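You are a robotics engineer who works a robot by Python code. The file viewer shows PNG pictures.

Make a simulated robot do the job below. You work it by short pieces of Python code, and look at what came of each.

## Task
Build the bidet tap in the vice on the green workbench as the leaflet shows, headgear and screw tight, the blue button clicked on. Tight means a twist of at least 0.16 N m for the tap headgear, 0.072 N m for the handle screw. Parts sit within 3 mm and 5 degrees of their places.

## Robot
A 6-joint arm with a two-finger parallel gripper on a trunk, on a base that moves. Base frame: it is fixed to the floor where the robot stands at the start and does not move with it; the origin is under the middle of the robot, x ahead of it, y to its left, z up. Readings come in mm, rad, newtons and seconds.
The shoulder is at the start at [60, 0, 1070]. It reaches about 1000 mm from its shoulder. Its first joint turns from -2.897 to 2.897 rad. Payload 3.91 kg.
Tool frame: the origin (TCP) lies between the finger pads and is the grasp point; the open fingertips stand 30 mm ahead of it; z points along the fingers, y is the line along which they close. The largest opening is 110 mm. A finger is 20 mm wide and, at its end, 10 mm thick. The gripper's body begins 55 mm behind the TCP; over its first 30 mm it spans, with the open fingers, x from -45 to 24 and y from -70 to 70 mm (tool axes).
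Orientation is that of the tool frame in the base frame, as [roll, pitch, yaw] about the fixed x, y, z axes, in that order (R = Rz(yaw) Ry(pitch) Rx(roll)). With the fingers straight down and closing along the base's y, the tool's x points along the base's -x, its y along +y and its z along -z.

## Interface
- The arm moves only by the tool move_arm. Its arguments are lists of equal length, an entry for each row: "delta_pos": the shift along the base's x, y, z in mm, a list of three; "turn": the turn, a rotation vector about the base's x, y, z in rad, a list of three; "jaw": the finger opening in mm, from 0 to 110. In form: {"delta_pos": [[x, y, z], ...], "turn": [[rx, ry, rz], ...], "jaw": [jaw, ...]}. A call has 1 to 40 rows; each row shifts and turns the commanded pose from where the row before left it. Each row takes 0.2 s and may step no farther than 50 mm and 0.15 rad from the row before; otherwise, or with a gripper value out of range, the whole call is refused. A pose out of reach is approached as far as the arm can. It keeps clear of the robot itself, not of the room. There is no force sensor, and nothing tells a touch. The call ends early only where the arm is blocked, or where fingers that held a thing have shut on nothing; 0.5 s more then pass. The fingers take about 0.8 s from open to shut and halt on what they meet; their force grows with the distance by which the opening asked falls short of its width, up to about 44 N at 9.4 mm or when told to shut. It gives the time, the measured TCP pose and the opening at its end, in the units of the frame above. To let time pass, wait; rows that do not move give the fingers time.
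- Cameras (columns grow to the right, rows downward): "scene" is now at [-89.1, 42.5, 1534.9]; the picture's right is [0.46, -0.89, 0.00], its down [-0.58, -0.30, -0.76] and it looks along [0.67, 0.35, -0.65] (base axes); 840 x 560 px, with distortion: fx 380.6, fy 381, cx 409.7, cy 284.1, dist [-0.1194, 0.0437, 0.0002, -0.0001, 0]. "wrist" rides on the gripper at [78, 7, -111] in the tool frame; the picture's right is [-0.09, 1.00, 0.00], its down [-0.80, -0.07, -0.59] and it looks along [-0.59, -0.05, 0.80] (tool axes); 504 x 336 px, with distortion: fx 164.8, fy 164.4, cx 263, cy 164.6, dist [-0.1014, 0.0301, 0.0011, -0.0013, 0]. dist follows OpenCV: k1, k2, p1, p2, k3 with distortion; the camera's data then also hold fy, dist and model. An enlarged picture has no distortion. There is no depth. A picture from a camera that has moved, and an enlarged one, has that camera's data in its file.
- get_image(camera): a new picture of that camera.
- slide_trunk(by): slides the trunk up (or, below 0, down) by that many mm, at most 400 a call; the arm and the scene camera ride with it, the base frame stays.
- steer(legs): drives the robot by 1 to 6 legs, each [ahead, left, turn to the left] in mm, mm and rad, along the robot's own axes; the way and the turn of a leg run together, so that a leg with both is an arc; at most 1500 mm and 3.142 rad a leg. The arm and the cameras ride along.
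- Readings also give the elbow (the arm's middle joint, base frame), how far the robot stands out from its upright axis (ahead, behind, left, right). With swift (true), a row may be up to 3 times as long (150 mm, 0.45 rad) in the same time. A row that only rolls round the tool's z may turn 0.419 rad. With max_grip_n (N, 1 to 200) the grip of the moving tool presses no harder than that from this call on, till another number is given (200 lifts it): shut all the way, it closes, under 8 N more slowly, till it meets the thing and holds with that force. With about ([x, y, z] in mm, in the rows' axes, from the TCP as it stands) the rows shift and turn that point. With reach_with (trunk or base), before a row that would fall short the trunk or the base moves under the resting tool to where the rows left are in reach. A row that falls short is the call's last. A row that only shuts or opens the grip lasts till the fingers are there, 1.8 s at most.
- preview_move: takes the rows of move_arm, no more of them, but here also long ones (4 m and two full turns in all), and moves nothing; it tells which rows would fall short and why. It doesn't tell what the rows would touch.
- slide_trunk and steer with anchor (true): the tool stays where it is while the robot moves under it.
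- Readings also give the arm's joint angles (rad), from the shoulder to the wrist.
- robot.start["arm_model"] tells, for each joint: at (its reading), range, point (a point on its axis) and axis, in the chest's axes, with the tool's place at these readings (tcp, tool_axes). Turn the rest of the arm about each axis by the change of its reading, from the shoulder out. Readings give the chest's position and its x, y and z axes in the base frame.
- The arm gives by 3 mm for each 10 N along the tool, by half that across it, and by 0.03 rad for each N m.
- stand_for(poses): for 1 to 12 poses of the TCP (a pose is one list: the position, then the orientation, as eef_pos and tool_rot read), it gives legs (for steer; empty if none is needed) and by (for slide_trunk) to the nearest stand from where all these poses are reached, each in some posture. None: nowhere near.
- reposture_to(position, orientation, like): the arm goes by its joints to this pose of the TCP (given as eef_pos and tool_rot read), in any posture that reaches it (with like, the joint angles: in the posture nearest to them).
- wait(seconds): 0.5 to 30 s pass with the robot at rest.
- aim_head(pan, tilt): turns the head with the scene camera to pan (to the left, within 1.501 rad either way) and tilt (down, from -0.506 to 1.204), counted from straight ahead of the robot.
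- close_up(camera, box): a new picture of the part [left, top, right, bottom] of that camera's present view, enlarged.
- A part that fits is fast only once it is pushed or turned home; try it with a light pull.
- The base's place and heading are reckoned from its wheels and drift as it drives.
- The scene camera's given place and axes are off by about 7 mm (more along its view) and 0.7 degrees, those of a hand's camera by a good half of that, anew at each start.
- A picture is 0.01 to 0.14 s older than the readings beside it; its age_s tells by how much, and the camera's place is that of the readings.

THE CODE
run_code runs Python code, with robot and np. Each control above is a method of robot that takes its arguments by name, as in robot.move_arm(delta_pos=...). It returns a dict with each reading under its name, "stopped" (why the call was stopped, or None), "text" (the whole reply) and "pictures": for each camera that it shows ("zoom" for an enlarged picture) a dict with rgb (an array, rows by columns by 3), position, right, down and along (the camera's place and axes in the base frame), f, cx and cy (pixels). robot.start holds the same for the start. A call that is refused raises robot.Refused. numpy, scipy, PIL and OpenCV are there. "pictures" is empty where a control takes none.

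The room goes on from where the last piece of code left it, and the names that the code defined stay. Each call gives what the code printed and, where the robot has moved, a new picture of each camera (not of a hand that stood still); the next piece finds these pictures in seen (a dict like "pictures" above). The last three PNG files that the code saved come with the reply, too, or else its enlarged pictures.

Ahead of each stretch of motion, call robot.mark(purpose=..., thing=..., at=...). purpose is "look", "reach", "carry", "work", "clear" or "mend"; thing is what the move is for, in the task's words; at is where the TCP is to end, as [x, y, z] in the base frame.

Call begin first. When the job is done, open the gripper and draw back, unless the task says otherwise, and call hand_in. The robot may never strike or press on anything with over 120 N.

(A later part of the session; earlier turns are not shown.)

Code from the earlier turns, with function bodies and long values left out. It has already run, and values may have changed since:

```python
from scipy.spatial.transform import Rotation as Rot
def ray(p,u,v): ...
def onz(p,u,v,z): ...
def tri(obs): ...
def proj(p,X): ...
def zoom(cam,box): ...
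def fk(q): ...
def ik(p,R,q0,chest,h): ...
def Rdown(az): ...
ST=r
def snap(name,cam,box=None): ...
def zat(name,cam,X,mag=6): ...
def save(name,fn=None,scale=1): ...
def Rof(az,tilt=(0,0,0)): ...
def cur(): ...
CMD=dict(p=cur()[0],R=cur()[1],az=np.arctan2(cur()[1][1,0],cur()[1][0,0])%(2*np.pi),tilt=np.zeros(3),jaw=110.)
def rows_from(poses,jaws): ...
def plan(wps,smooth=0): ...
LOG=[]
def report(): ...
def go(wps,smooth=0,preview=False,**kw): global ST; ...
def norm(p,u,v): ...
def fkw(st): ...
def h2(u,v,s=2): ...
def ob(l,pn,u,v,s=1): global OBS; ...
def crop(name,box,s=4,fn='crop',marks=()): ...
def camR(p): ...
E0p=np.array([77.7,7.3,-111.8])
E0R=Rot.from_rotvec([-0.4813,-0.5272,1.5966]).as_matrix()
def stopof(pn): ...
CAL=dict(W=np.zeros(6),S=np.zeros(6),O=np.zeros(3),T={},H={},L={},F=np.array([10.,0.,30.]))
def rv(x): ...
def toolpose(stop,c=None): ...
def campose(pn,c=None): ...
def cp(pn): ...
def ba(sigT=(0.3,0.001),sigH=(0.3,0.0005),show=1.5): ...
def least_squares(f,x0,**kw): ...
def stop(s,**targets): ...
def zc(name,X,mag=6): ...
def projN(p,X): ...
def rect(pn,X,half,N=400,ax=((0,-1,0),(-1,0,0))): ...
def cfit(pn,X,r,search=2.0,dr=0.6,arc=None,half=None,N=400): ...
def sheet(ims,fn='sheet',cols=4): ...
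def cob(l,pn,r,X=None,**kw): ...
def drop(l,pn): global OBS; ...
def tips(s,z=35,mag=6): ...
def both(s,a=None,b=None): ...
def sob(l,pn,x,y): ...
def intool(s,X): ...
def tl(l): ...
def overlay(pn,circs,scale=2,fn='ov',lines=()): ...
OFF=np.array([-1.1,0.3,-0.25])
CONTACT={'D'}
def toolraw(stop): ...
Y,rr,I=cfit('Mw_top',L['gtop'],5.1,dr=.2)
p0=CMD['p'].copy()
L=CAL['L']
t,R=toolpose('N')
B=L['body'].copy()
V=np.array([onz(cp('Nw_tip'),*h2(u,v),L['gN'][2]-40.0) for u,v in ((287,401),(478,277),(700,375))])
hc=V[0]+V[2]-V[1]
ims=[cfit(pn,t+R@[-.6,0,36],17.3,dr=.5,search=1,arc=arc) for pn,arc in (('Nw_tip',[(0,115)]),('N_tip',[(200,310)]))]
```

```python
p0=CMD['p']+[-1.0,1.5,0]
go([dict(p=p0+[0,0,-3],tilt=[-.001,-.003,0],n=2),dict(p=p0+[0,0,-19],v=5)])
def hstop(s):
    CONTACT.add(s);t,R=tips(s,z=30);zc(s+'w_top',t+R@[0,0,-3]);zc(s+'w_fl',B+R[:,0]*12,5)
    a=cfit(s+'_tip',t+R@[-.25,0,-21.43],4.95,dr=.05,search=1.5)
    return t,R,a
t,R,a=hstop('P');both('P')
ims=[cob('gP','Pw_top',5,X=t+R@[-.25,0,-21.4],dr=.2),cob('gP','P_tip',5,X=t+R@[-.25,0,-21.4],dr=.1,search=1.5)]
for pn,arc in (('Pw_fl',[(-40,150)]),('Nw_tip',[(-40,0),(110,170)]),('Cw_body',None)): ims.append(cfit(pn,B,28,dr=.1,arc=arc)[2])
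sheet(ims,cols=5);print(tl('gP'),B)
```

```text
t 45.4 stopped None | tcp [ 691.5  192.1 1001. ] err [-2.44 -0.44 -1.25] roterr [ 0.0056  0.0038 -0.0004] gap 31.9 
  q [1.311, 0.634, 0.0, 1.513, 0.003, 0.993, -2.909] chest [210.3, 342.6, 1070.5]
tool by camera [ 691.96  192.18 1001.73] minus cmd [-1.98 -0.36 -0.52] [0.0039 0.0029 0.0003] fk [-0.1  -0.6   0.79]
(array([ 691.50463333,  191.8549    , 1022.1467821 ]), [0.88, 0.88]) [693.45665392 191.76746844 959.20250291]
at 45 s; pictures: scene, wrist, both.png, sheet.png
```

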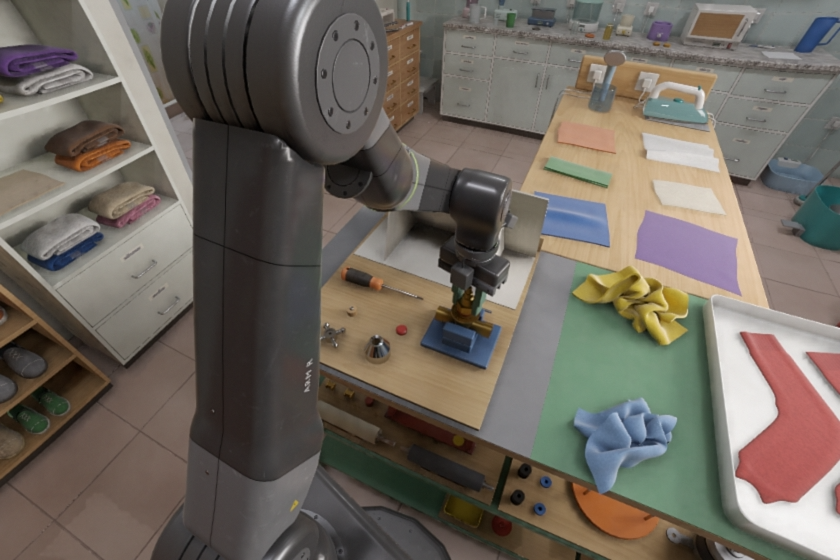

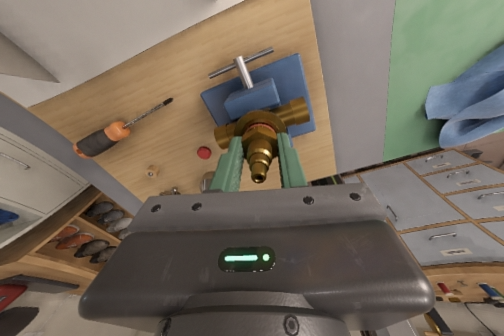

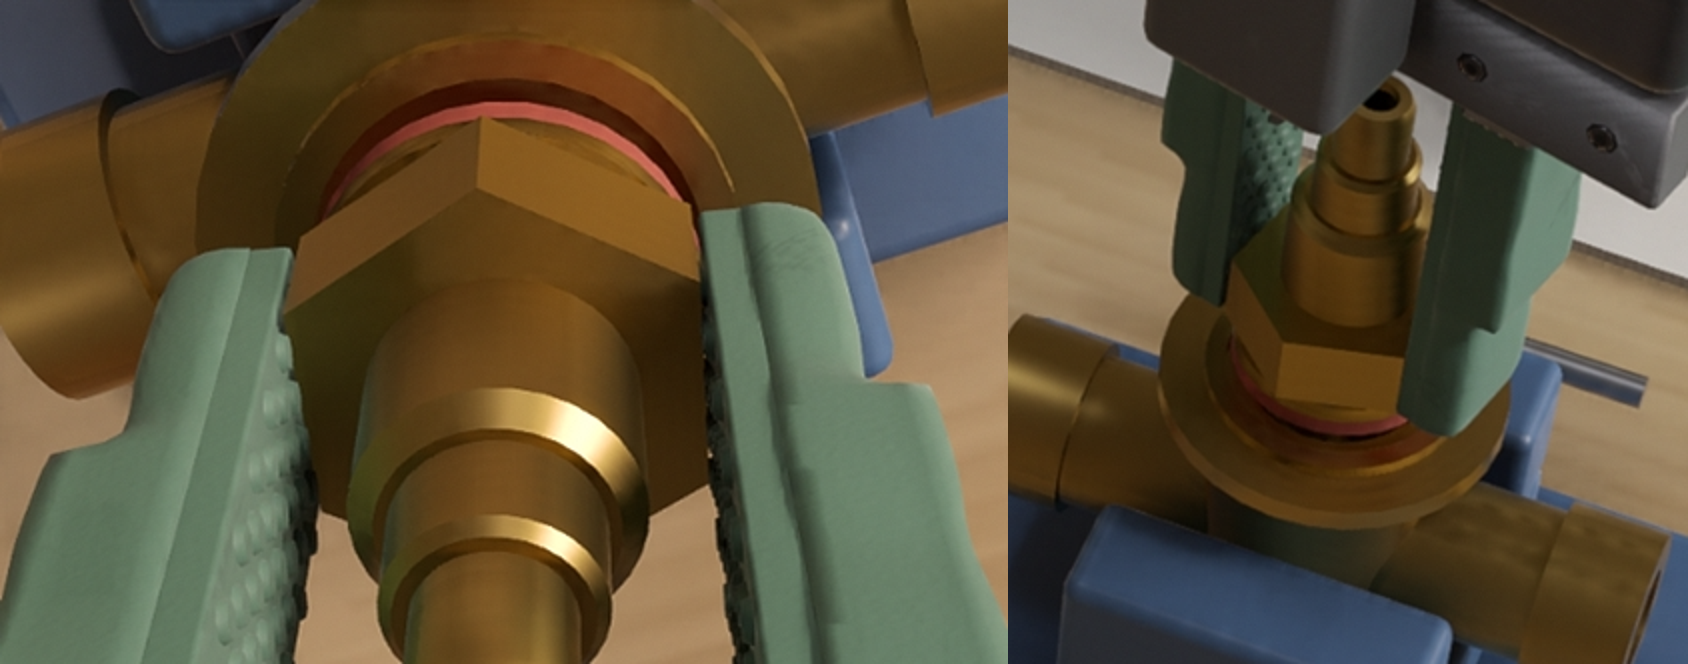

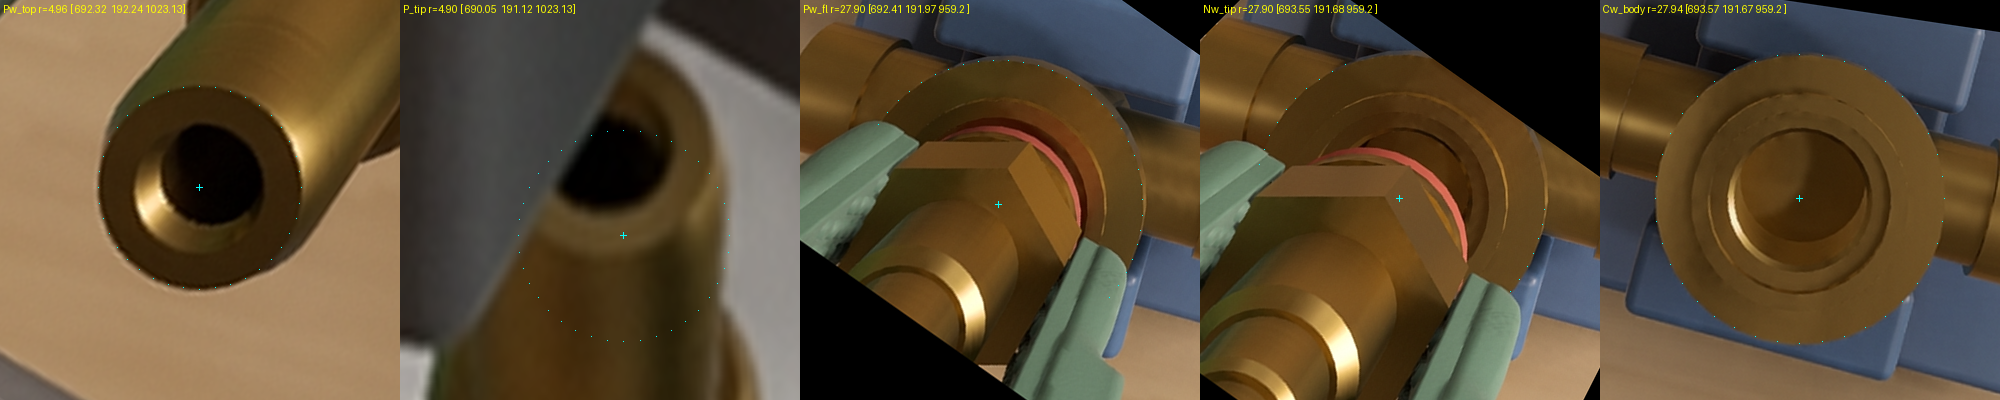

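```python
drop('gP','P_tip');drop('gP','Pw_top')
def axz(pn,r,z0,**kw):
    Y,rr,I=cfit(pn,[B[0],B[1],z0],r,**kw);o=campose(pn)[0];d=Y-o;s=(B[:2]-o[:2])@d[:2]/(d[:2]@d[:2]);X=o+s*d
    return round(X[2],2),(X-B)[:2].round(2),I
def hstop(s):
    CONTACT.add(s);t,R=tips(s,z=30);zc(s+'w_fl',B+R[:,0]*12,5)
    a=np.degrees(CMD['az'])+90
    Y,rr,I=cfit(s+'w_fl',B,27.9,dr=.05,arc=[(a-95,a+95)]);e=intool(s,Y);c=E0p+CAL['W'][:3];d=e-c
    print('flange in tool: z',round((c+d*(-.25-c[0])/d[0])[2],2),'y',round(e[1],2))
    return I
robot.mark(purpose="work",thing="tap headgear",at=[B[0],B[1],996.5])
go(dict(p=CMD['p']+[.3,-.3,-4.5],tilt=[-.001,-.002,0],n=2))
I1=hstop('Q')
go(dict(p=CMD['p']+[0,0,-.6],az=CMD['az']-np.radians(120)))
I2=hstop('R');sheet([I1,I2]);both('R')
```

```text
t 46.0 stopped None | tcp [ 691.5  192.1 1000.9] err [-2.74 -0.14  3.15] roterr [ 0.0056  0.0028 -0.0004] gap 32.0 
  q [1.311, 0.637, 0.0, 1.511, 0.003, 0.993, -2.909] chest [210.5, 342.4, 1070.3]
tool by camera [ 691.98  192.2  1001.62] minus cmd [-2.25 -0.05  3.87] [0.004  0.0017 0.0001] fk [ 0.81 -0.92  0.23]
flange in tool: z 44.2 y 0.07
t 49.4 stopped None | tcp [ 693.3  192.5 1000. ] err [-0.94  0.26  2.85] roterr [ 0.003  -0.0003  0.003 ] gap 32.0 
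  q [1.311, 0.637, 0.0, 1.511, 0.0, 0.99, -0.815] chest [211.0, 342.4, 1070.1]
tool by camera [ 692.32  191.4  1000.24] minus cmd [-1.91 -0.84  3.09] [0.0019 0.0018 0.0011] fk [ 1.59 -0.88  1.35]
flange in tool: z 43.22 y 0.02
at 49 s; pictures: scene, wrist, sheet.png, both.png
```

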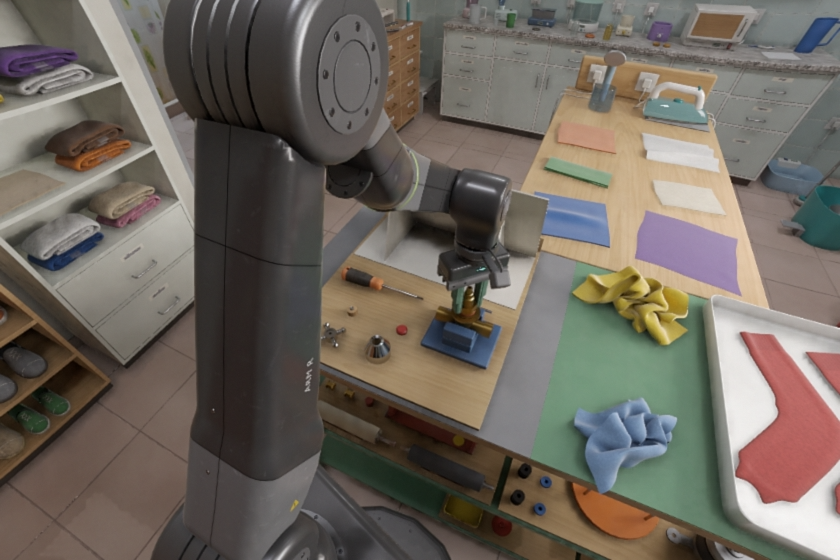

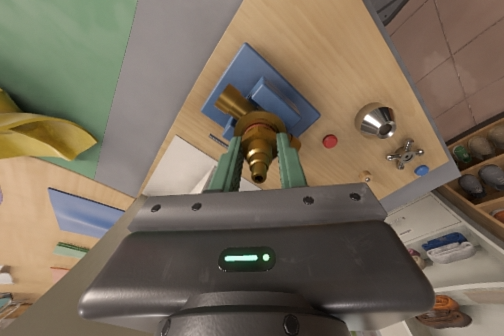

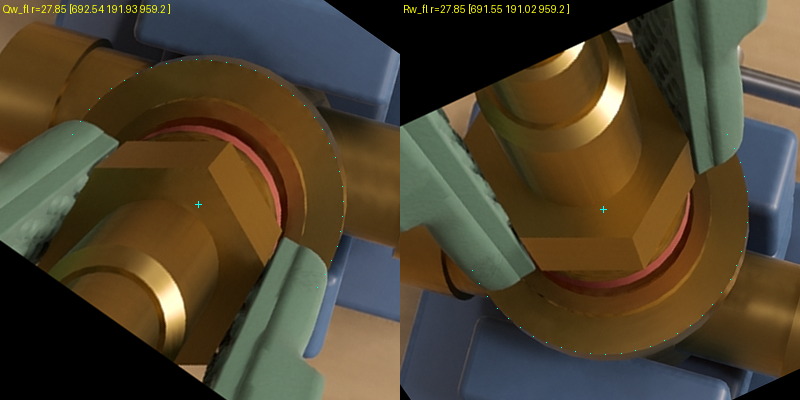

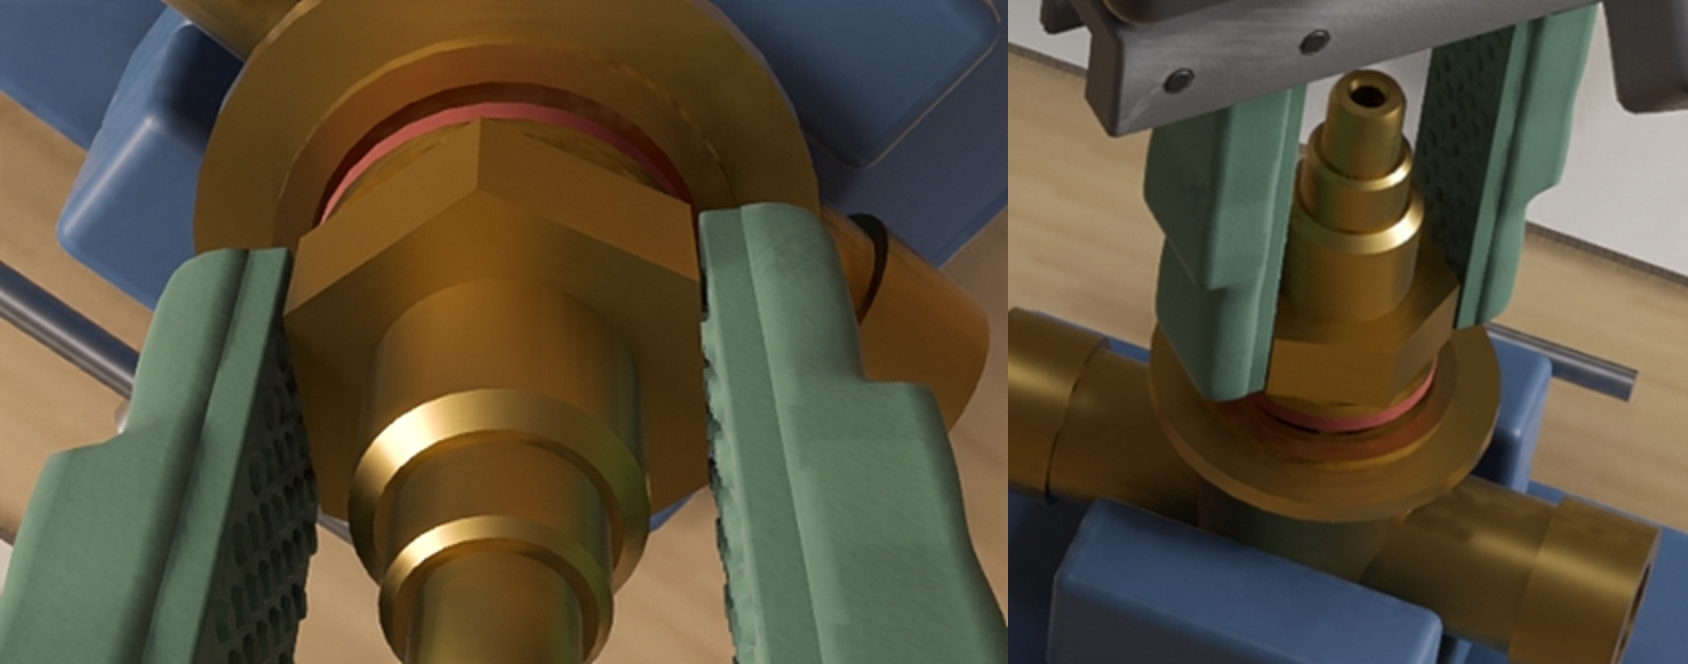

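```python
print(axz('R_tip',4.95,1022,dr=.05,search=1.5)[:2])
go(dict(az=np.radians(-5),w=.3))
I=hstop('S');a=axz('S_tip',4.95,1020.5,dr=.05,search=1.5);print(a[:2]);sheet([I,a[2]]);both('S')
```

```text
(np.float64(1023.26), array([0.01, 0.25]))
t 52.3 stopped None | tcp [692.8 191.8 999.8] err [-1.44 -0.44  2.65] roterr [0.0007 0.005  0.0033] gap 32.0 
  q [1.311, 0.639, 0.0, 1.513, -0.002, 0.991, 2.937] chest [210.8, 342.5, 1070.1]
tool by camera [692.   191.71 999.52] minus cmd [-2.24 -0.54  2.37] [-0.0003  0.0038  0.0026] fk [ 0.43 -0.99  0.71]
flange in tool: z 44.82 y 0.31
(np.float64(1018.63), array([0.04, 0.79]))
at 52 s; pictures: scene, wrist, sheet.png, both.png
```

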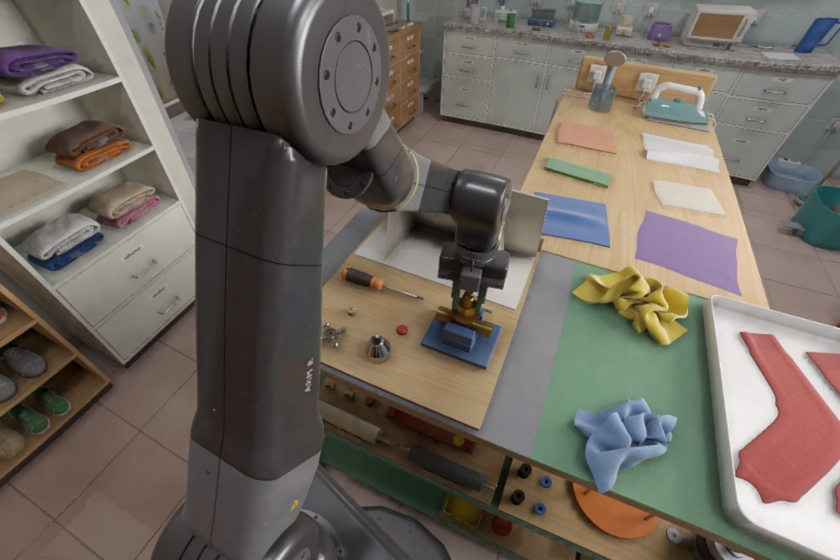

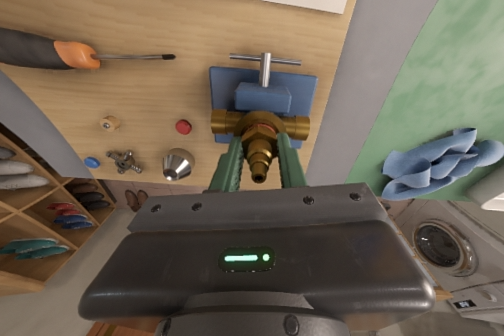

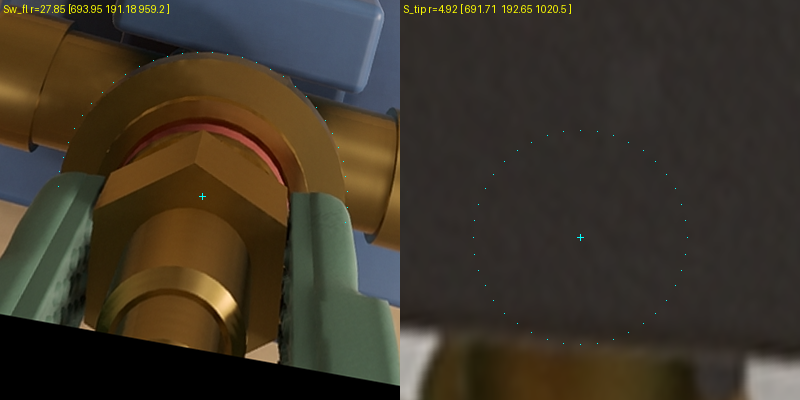

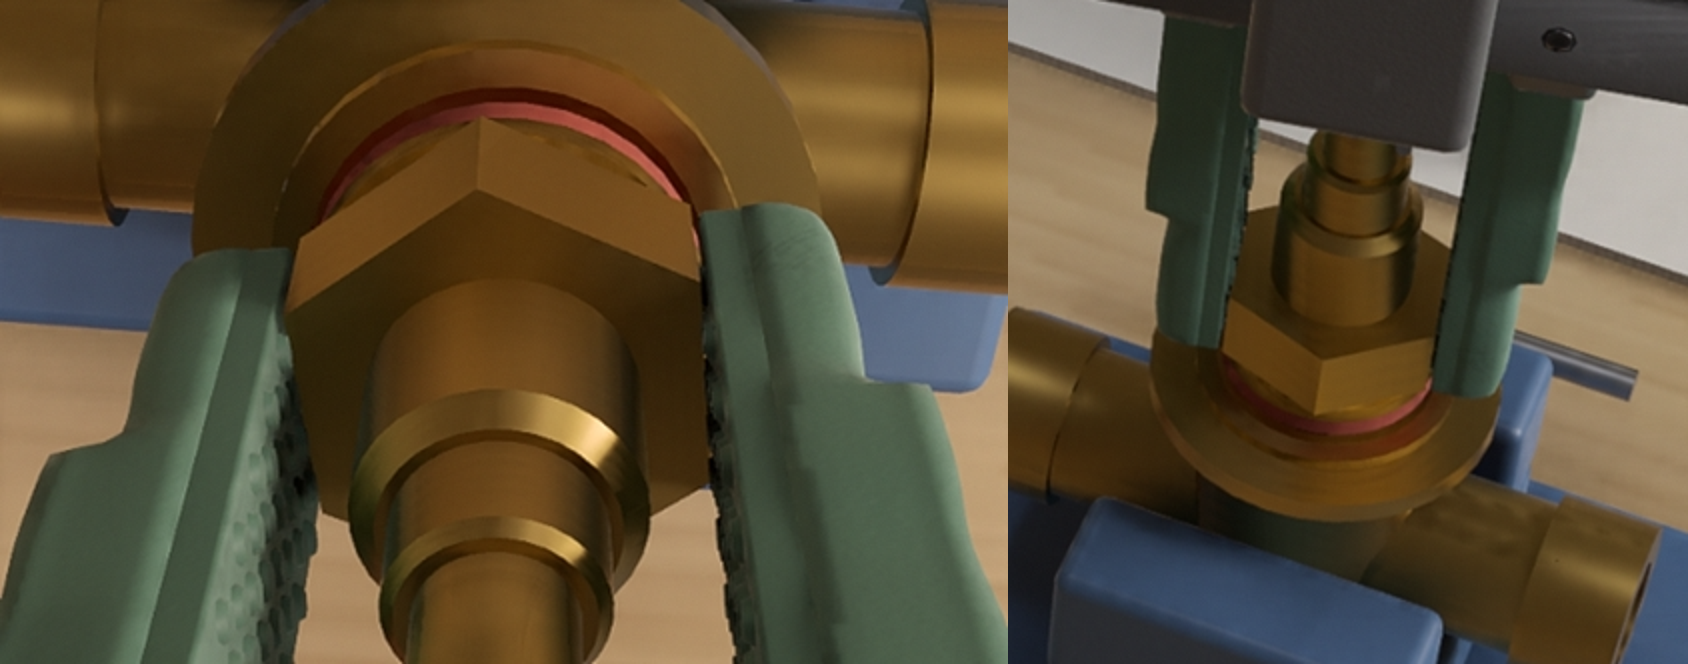

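```python
def rollerr():
    p=ST['pictures'].get('wrist') if ST.get('pictures') else None
    if p is None: p=robot.get_image(camera='wrist')['pictures']['wrist']
    e1=Rot.from_matrix(camR(p)@E0R.T@CMD['R'].T).as_rotvec()[2];e2=Rot.from_matrix(cur()[1]@CMD['R'].T).as_rotvec()[2]
    print('  roll lag',round(e1,4),round(e2,4));return .6*e1+.4*e2
def stroke(dz,chunks):
    go([dict(p=CMD['p']+[0,0,dz],jaw=48,n=4),dict(az=CMD['az']+np.radians(300),w=.41)])
    go(dict(jaw=0));assert ST['finger_gap']<32.5
    for i,c in enumerate(chunks):
        a=CMD['az']-np.radians(c)
        go(([dict(p=CMD['p']+[0,0,-2],az=CMD['az']-.14)] if i==0 else [])+[dict(az=a,w=.28)])
        if rollerr()>.008 or ST['finger_gap']>32.5 or ST['stopped']: print('resistance');return True
stroke(2.0,[150,150])
I=hstop('U');both('U')
```

```text
t 56.8 stopped None | tcp [692.  192.7 999.1] err [-2.24  0.46 -0.05] roterr [0.0048 0.0033 0.0015] gap 47.7 
  q [1.311, 0.639, 0.0, 1.513, 0.002, 0.99, -2.297] chest [210.6, 342.5, 1070.0]
t 58.6 stopped None | tcp [ 692.1  191.2 1000. ] err [-2.14 -1.04  0.85] roterr [0.0066 0.0018 0.0005] gap 31.8 
  q [1.312, 0.639, 0.0, 1.513, 0.007, 0.99, -2.304] chest [210.7, 342.3, 1070.0]
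t 61.1 stopped None | tcp [692.  190.5 999.1] err [-2.24 -1.74  1.95] roterr [-0.0034  0.0002 -0.0007] gap 31.8 
  q [1.309, 0.637, 0.0, 1.518, -0.003, 0.979, 0.325] chest [210.5, 342.5, 1070.0]
  roll lag -0.0008 -0.0007
t 63.4 stopped None | tcp [692.6 192.1 997.7] err [-1.64 -0.14  0.55] roterr [ 0.002   0.0069 -0.0027] gap 31.8 
  q [1.311, 0.644, 0.0, 1.511, 0.0, 0.991, 2.943] chest [210.3, 342.4, 1070.0]
  roll lag -0.0022 -0.0027
tool by camera [695.16 192.88 998.11] minus cmd [0.92 0.64 0.96] [ 0.0007  0.0074 -0.0022] fk [-2.73 -2.17 -0.09]
flange in tool: z 39.76 y 0.0
at 63 s; pictures: scene, wrist, both.png
```

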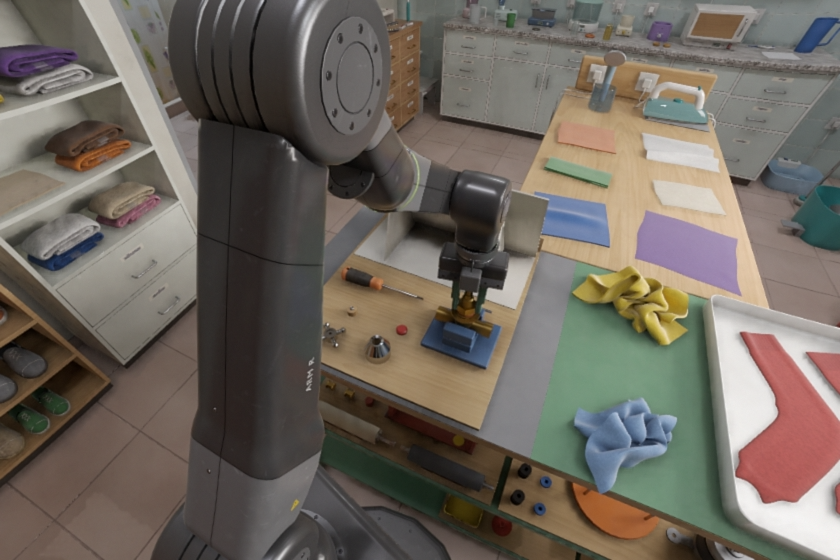

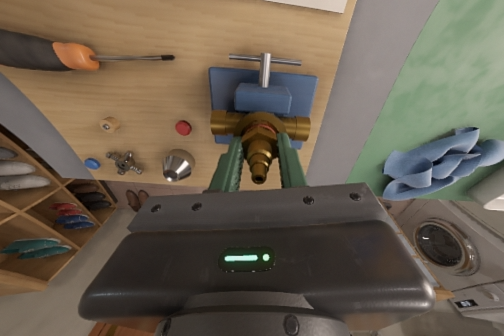

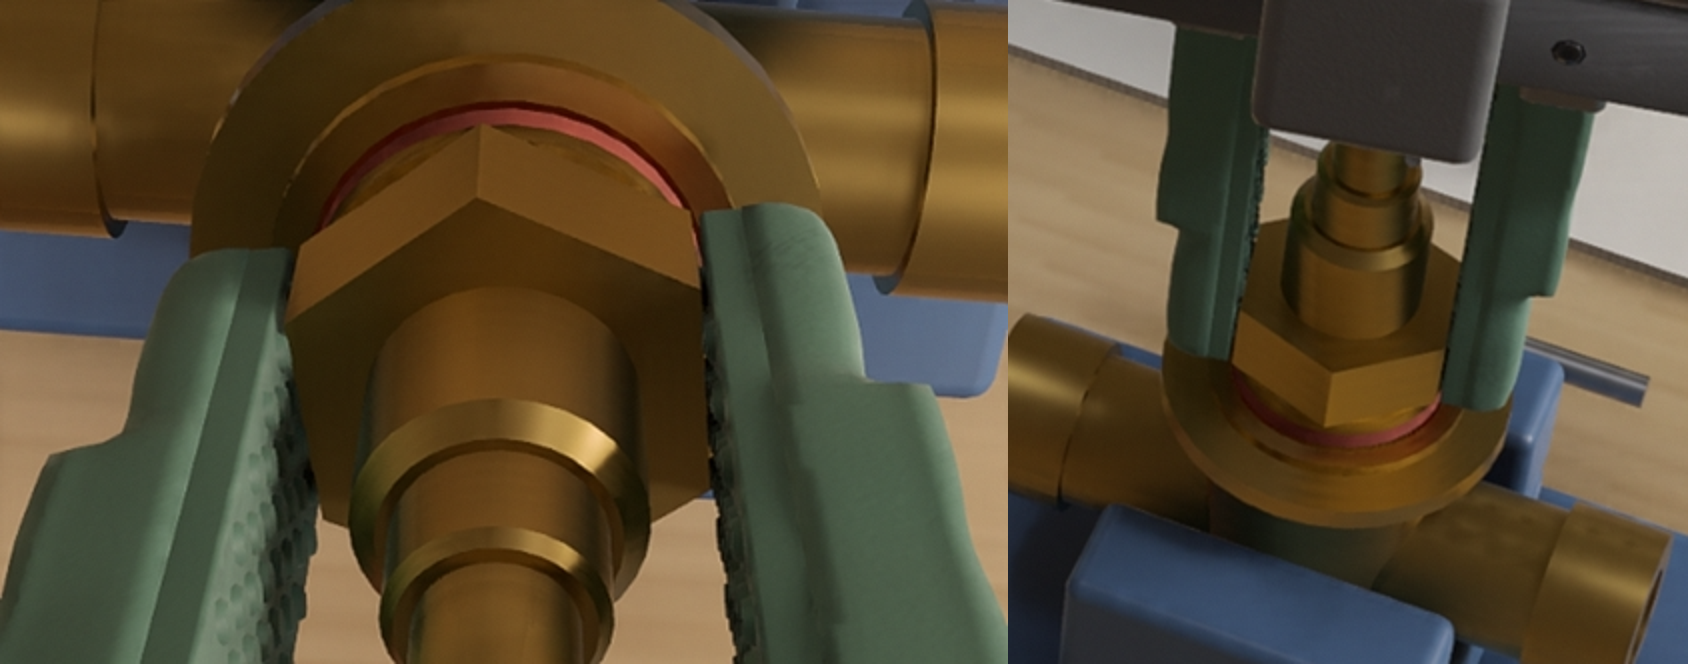

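```python
stroke(0.6,[110,50,35,35,35,35])
I=hstop('V');both('V')
```

```text
t 67.7 stopped None | tcp [692.3 192.4 997.4] err [-1.94  0.16 -0.35] roterr [0.0048 0.0033 0.0035] gap 48.0 
  q [1.311, 0.641, 0.0, 1.515, 0.003, 0.986, -2.302] chest [210.6, 342.5, 1070.0]
t 69.5 stopped None | tcp [692.3 192.3 998.1] err [-1.94  0.06  0.35] roterr [0.008  0.0013 0.0015] gap 31.9 
  q [1.314, 0.641, 0.0, 1.513, 0.009, 0.988, -2.307] chest [210.6, 342.7, 1070.0]
t 71.5 stopped None | tcp [692.9 192.2 997.5] err [-1.34 -0.04  1.75] roterr [-0.0021 -0.0033  0.0033] gap 31.9 
  q [1.309, 0.639, 0.0, 1.52, -0.002, 0.976, -0.377] chest [210.5, 342.5, 1070.0]
  roll lag 0.0019 0.0033
t 72.7 stopped None | tcp [692.9 191.9 997.3] err [-1.34 -0.34  1.55] roterr [-0.0051  0.0024  0.0048] gap 31.9 
  q [1.309, 0.641, 0.0, 1.518, -0.007, 0.977, 0.497] chest [210.5, 342.5, 1070.0]
  roll lag 0.0058 0.0048
t 73.7 stopped None | tcp [691.7 192.2 997.8] err [-2.54 -0.04  2.05] roterr [-0.0046  0.0047  0.0047] gap 31.9 
  q [1.307, 0.642, 0.0, 1.518, -0.009, 0.981, 1.11] chest [210.5, 342.2, 1070.0]
  roll lag 0.0038 0.0047
t 74.7 stopped None | tcp [691.5 192.2 997.6] err [-2.74 -0.04  1.85] roterr [-0.0038  0.006   0.0005] gap 31.9 
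  q [1.307, 0.642, 0.0, 1.517, -0.009, 0.984, 1.723] chest [210.4, 342.1, 1070.0]
  roll lag 0.0021 0.0005
t 75.7 stopped None | tcp [691.2 192.4 997.4] err [-3.04  0.16  1.65] roterr [-0.0022  0.0024  0.0004] gap 31.9 
  q [1.309, 0.641, 0.0, 1.518, -0.005, 0.981, 2.332] chest [210.8, 342.1, 1070.0]
  roll lag 0.001 0.0004
t 76.9 stopped None | tcp [691.7 191.8 996.7] err [-2.54 -0.44  0.95] roterr [ 0.0031  0.0078 -0.0027] gap 31.9 
  q [1.309, 0.644, 0.0, 1.515, -0.003, 0.986, 2.944] chest [210.2, 342.5, 1070.0]
  roll lag -0.0005 -0.0027
tool by camera [693.67 191.94 997.16] minus cmd [-0.57 -0.31  1.41] [-0.0012  0.0071 -0.0005] fk [-1.71 -0.48 -0.02]
flange in tool: z 41.97 y 0.18
at 77 s; pictures: scene, wrist, both.png
```

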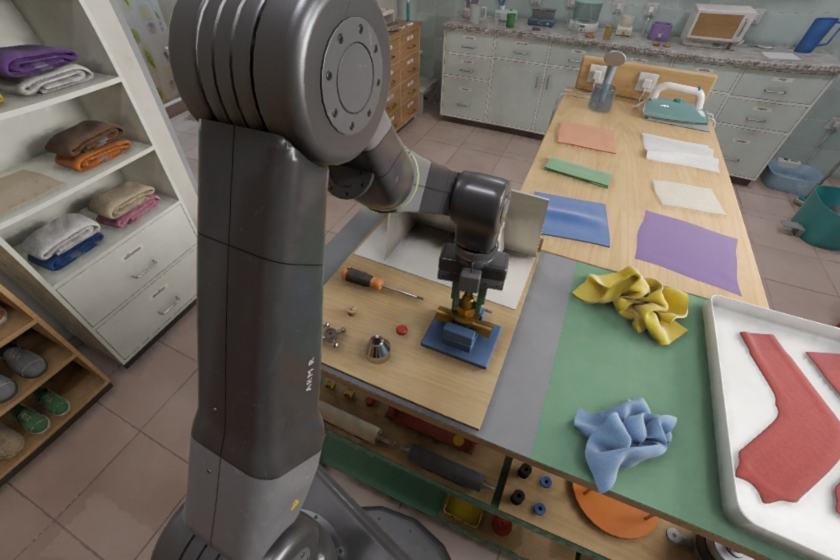

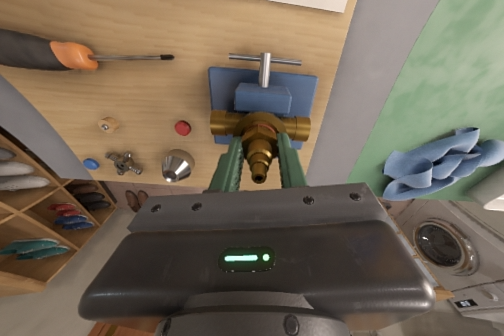

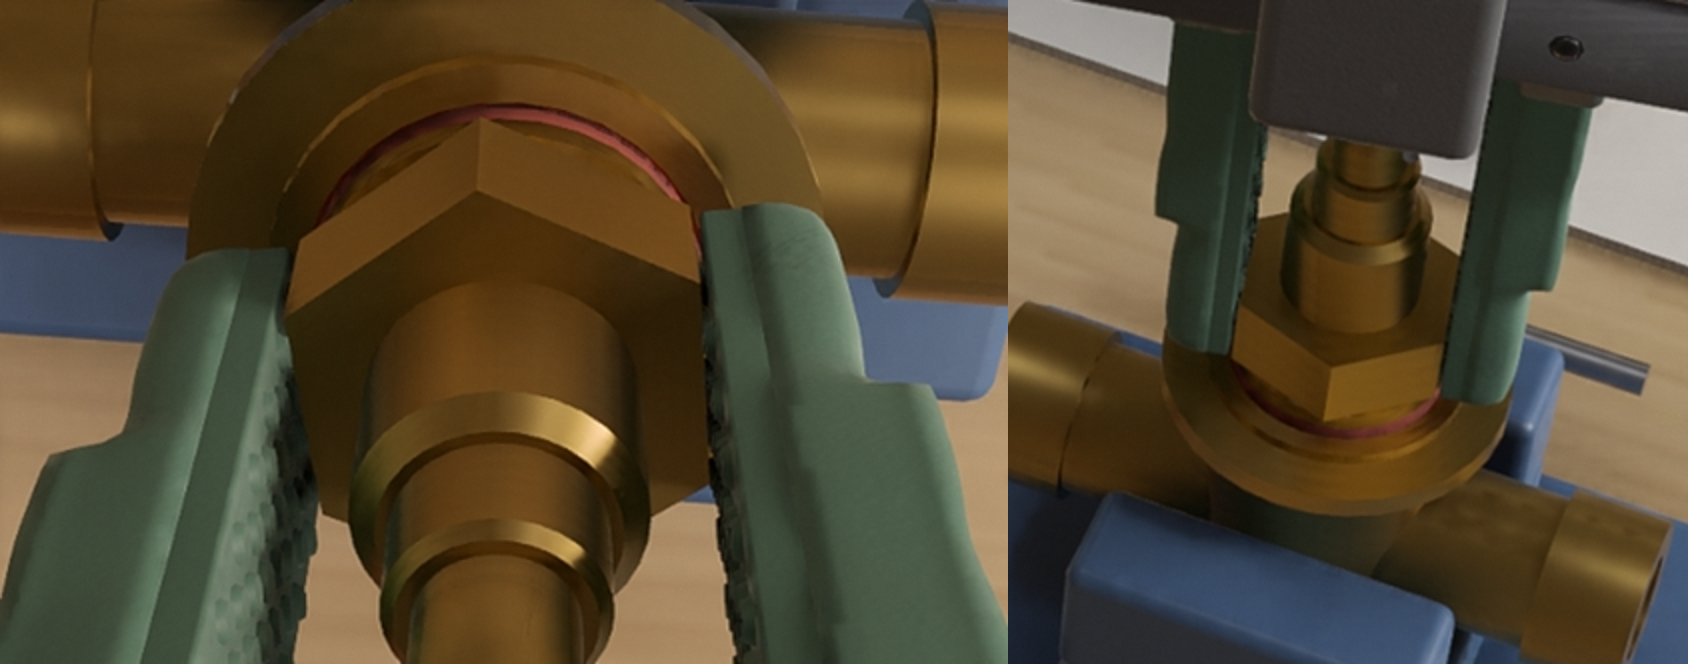

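```python
def rollerr():
    p=robot.get_image(camera='wrist')['pictures']['wrist']
    e1=Rot.from_matrix(camR(p)@E0R.T@CMD['R'].T).as_rotvec()[2];e2=Rot.from_matrix(cur()[1]@CMD['R'].T).as_rotvec()[2];e3=2.8555-(ST['joint angles'][6]+CMD['az'])
    print('  az',round(np.degrees(CMD['az']),1),'roll lag',round(e1,4),round(e2,4),round(e3,4));return .4*e1+.2*e2+.4*e3
stroke(1.2,[40,30,30,30,30,30,30,30,25,25])
I=hstop('W');both('W')
```

```text
t 81.1 stopped None | tcp [692.7 193.9 995.3] err [-1.54  1.66 -1.65] roterr [0.0026 0.0034 0.0025] gap 47.8 
  q [1.311, 0.642, 0.0, 1.515, 0.003, 0.984, -2.302] chest [210.7, 342.4, 1070.0]
t 82.9 stopped None | tcp [692.4 191.5 996.6] err [-1.84 -0.74 -0.35] roterr [0.0089 0.0017 0.0025] gap 32.0 
  q [1.312, 0.642, 0.0, 1.515, 0.009, 0.986, -2.306] chest [210.5, 342.4, 1070.0]
t 83.9 stopped None | tcp [692.8 191.6 996.4] err [-1.44 -0.64  1.45] roterr [ 0.0083 -0.0016  0.0066] gap 32.0 
  q [1.312, 0.642, 0.0, 1.515, 0.007, 0.983, -1.611] chest [210.2, 342.5, 1070.0]
  az 255.0 roll lag 0.0049 0.0066 0.0159
resistance
tool by camera [692.18 191.86 997.03] minus cmd [-2.05 -0.38  2.08] [0.0079 0.0012 0.0049] fk [ 0.14 -0.22  0.56]
flange in tool: z 39.86 y -0.03
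at 84 s; pictures: scene, wrist, both.png
```

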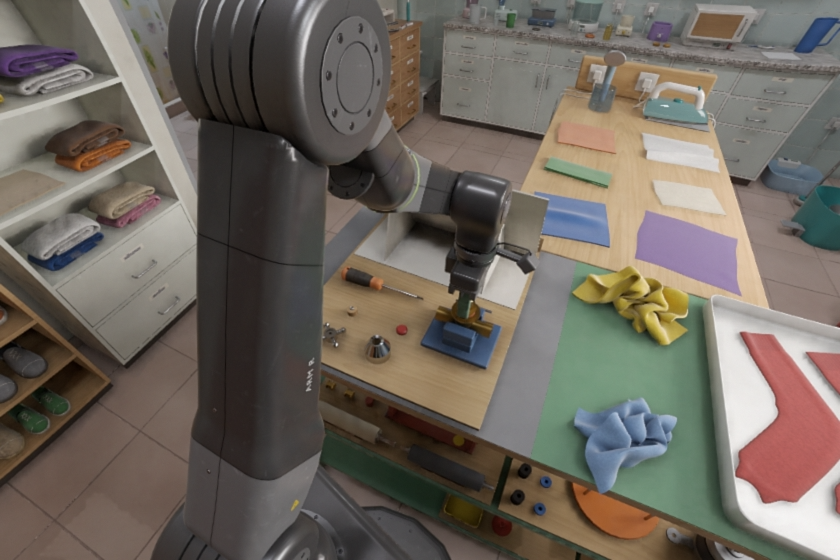

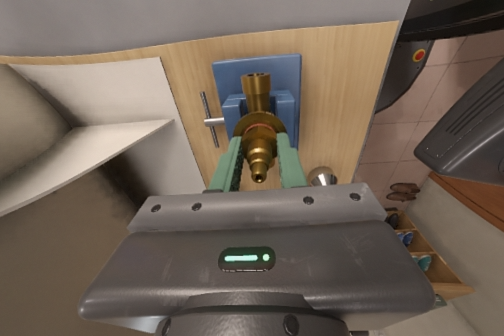

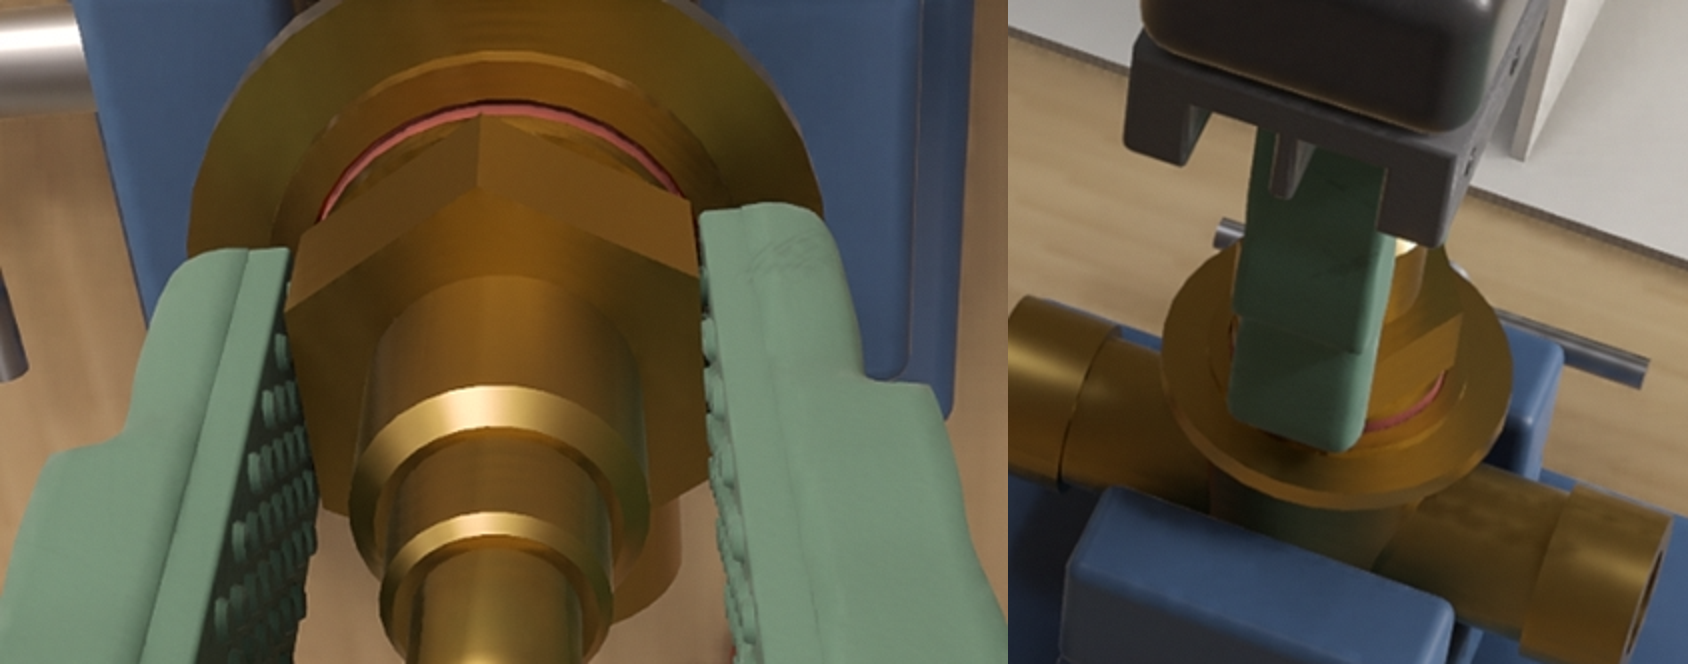

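```python
def rollerr():
    p=robot.get_image(camera='wrist')['pictures']['wrist'];q=ST['joint angles']
    e1=Rot.from_matrix(camR(p)@E0R.T@CMD['R'].T).as_rotvec()[2];e2=Rot.from_matrix(cur()[1]@CMD['R'].T).as_rotvec()[2];e3=Rot.from_matrix(fkw(ST)[1]@CMD['R'].T).as_rotvec()[2]
    print('  az',round(np.degrees(CMD['az']),1),'roll lag',round(e1,4),round(e2,4),round(e3,4));return .4*e1+.2*e2+.4*e3
print([(round(np.degrees(c['az'])),round(Rot.from_matrix(fkw(s)[1]@c['R'].T).as_rotvec()[2],4).item()) for c,s in LOG[-20:]])
for i in range(6):
    go(dict(az=CMD['az']-np.radians(20),w=.18))
    if rollerr()>.011 or ST['finger_gap']>32.5: print('resistance');break
I=hstop('X');both('X')
```

```text
[(330, -0.0002), (330, -0.001), (330, -0.0008), (210, 0.0012), (-5, 0.0029), (295, -0.0014), (295, 0.0018), (145, -0.0006), (-5, -0.0044), (295, 0.003), (295, 0.0018), (185, 0.0026), (135, 0.0041), (100, 0.005), (65, 0.0027), (30, 0.0006), (-5, -0.0017), (295, 0.003), (295, 0.0026), (255, 0.007)]
t 84.7 stopped None | tcp [692.9 191.5 996.3] err [-1.34 -0.74  1.35] roterr [ 0.0042 -0.0022  0.0077] gap 32.0 
  q [1.312, 0.641, 0.0, 1.517, 0.007, 0.979, -1.262] chest [210.5, 342.5, 1070.0]
  az 235.0 roll lag 0.0069 0.0077 0.007
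t 85.5 stopped None | tcp [693.4 191.7 998.1] err [-0.84 -0.54  3.15] roterr [ 0.0037 -0.0046  0.0077] gap 32.0 
  q [1.312, 0.641, 0.0, 1.518, 0.005, 0.976, -0.913] chest [210.5, 342.5, 1070.0]
  az 215.0 roll lag 0.0046 0.0077 0.0082
t 86.3 stopped None | tcp [693.4 191.6 998. ] err [-0.84 -0.64  3.05] roterr [ 0.0022 -0.0049  0.0018] gap 32.0 
  q [1.311, 0.641, 0.0, 1.52, 0.002, 0.974, -0.555] chest [210.5, 342.5, 1070.0]
  az 195.0 roll lag 0.0016 0.0018 0.0019
t 87.0 stopped None | tcp [693.4 191.4 997.9] err [-0.84 -0.84  2.95] roterr [-0.0013 -0.0058  0.0047] gap 32.0 
  q [1.311, 0.641, 0.0, 1.52, 0.0, 0.972, -0.206] chest [210.5, 342.5, 1070.0]
  az 175.0 roll lag 0.0035 0.0047 0.0031
t 87.8 stopped None | tcp [693.4 191.3 997.7] err [-0.84 -0.94  2.75] roterr [-0.0025 -0.0041  0.0057] gap 32.0 
  q [1.309, 0.641, 0.0, 1.522, -0.003, 0.97, 0.141] chest [210.4, 342.5, 1070.0]
  az 155.0 roll lag 0.0086 0.0057 0.0088
t 88.6 stopped None | tcp [692.  192.8 996.8] err [-2.24  0.56  1.85] roterr [-0.0065 -0.0033  0.0138] gap 35.2 
  q [1.307, 0.641, 0.0, 1.524, -0.007, 0.969, 0.489] chest [210.3, 342.2, 1069.9]
  az 135.0 roll lag 0.0133 0.0138 0.014
resistance
tool by camera [691.32 192.03 996.33] minus cmd [-2.92 -0.22  1.38] [-0.0038 -0.0028  0.0133] fk [ 0.84 -0.71 -0.12]
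flange in tool: z 37.56 y -0.08
at 89 s; pictures: scene, wrist, both.png
```

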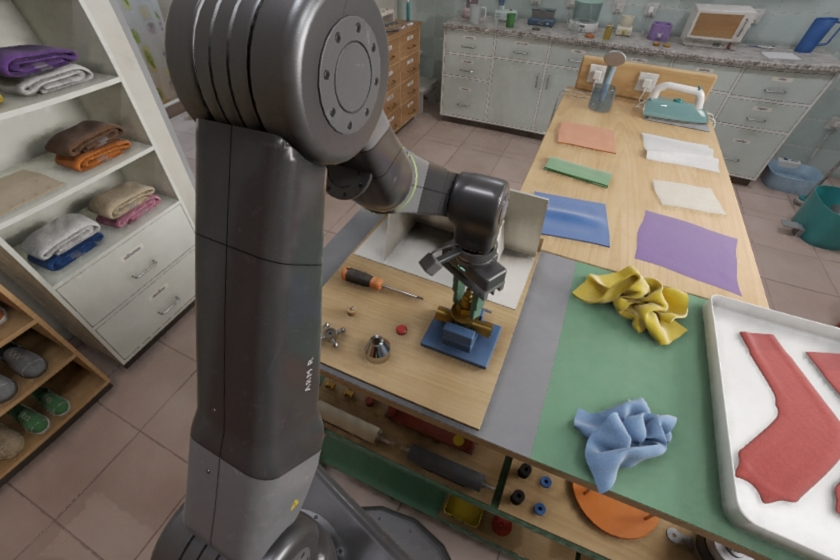

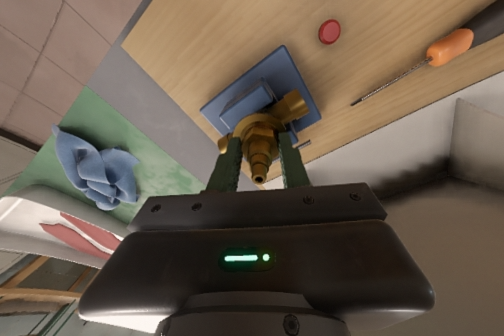

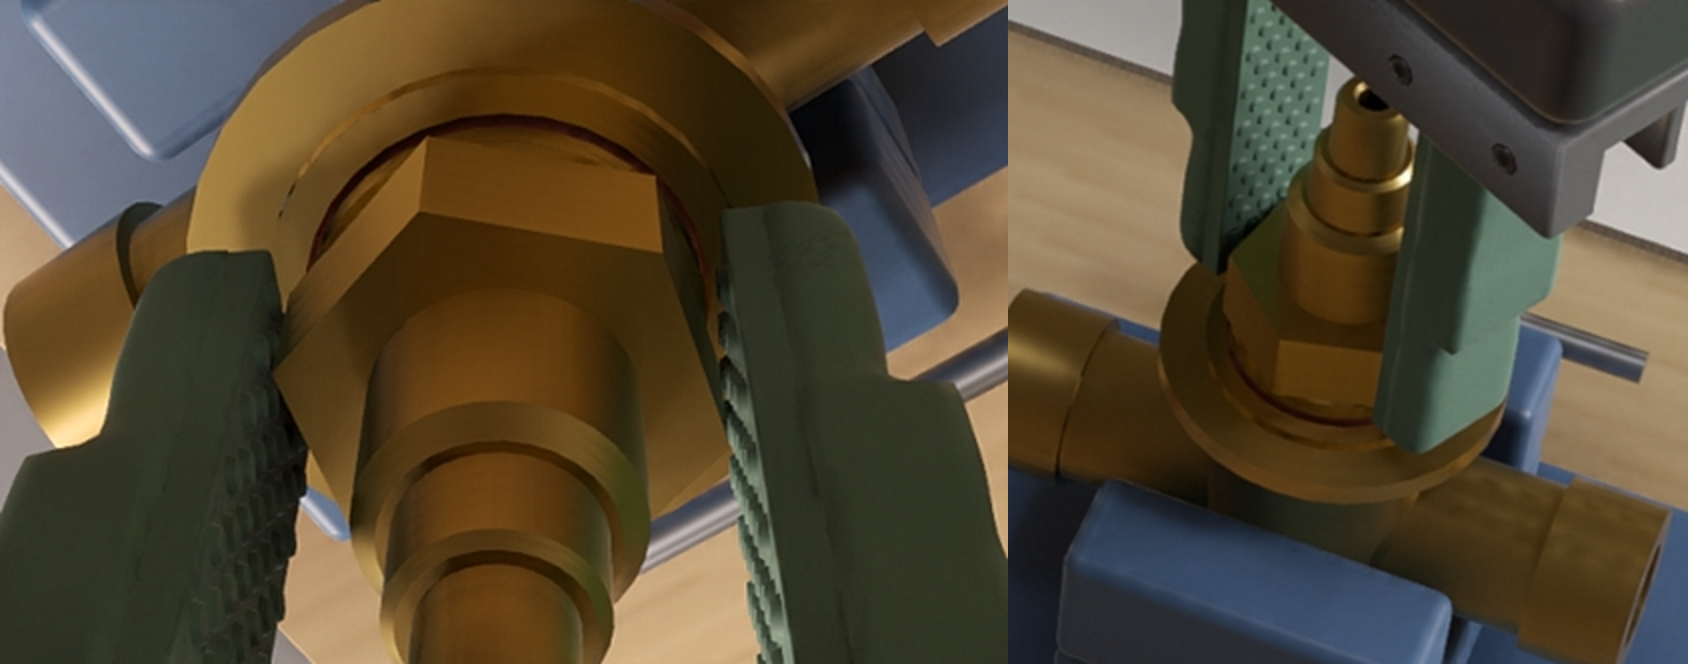

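```python
OFF=np.array([-1.3,-0.2,0.0]);L=CAL['L'];s=L['stop']
robot.mark(purpose="clear",thing="tap headgear",at=[B[0],B[1],1065])
go([dict(p=CMD['p']+[0,0,1.5],jaw=84,n=2),dict(p=CMD['p']+[0,0,70],v=36,tilt=[0,0,0])],max_grip_n=20)
robot.mark(purpose="reach",thing="chrome shroud",at=[s[0],s[1],907])
go([dict(p=[670,250,1068],az=np.radians(118)),dict(p=np.array([s[0],s[1]-2,1005])-OFF,az=np.radians(80)),dict(p=np.array([s[0],s[1],935])-OFF,az=np.radians(70),v=25)],smooth=1)
t,R=tips('Y',z=32,mag=5);both('Y');zc('Y_vice',[B[0],B[1],990])
ims=[cob('stop','Yw_tip',13.5,dr=.2),cob('gS','Y_vice',4.95,X=[B[0],B[1],1017.5],dr=.05)];print(axz('Y_vice',4.95,1017.5,dr=.05)[:2])
Y=cfit('Yw_tip',s,13.5,dr=.2);print(intool('Y',Y[0]),Y[1]);sheet(ims);save('Y_vice')
```

```text
t 90.7 stopped None | tcp [ 693.3  192.3 1064.9] err [-0.94  0.06 -0.05] roterr [-0.0068 -0.0017  0.0018] gap 83.9 
  q [1.307, 0.545, 0.0, 1.449, -0.005, 1.143, 0.497] chest [210.5, 342.4, 1069.9]
t 93.4 stopped None | tcp [629.2 353.7 935.4] err [-1.64 -0.08  0.4 ] roterr [-0.0022  0.0057 -0.0047] gap 83.9 
  q [0.955, 0.597, 0.0, 1.876, -0.003, 0.672, 1.991] chest [211.1, 344.4, 1070.6]
tool by camera [628.82 354.99 935.4 ] minus cmd [-2.02  1.21  0.4 ] [-0.0002  0.0026 -0.0037] fk [0.7  0.17 0.19]
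(np.float64(1018.44), array([0.02, 0.38]))
[-0.47819914  0.01665189 23.18902757] 13.414638174640569
at 93 s; pictures: scene, wrist, both.png, sheet.png, Y_vice.png
```

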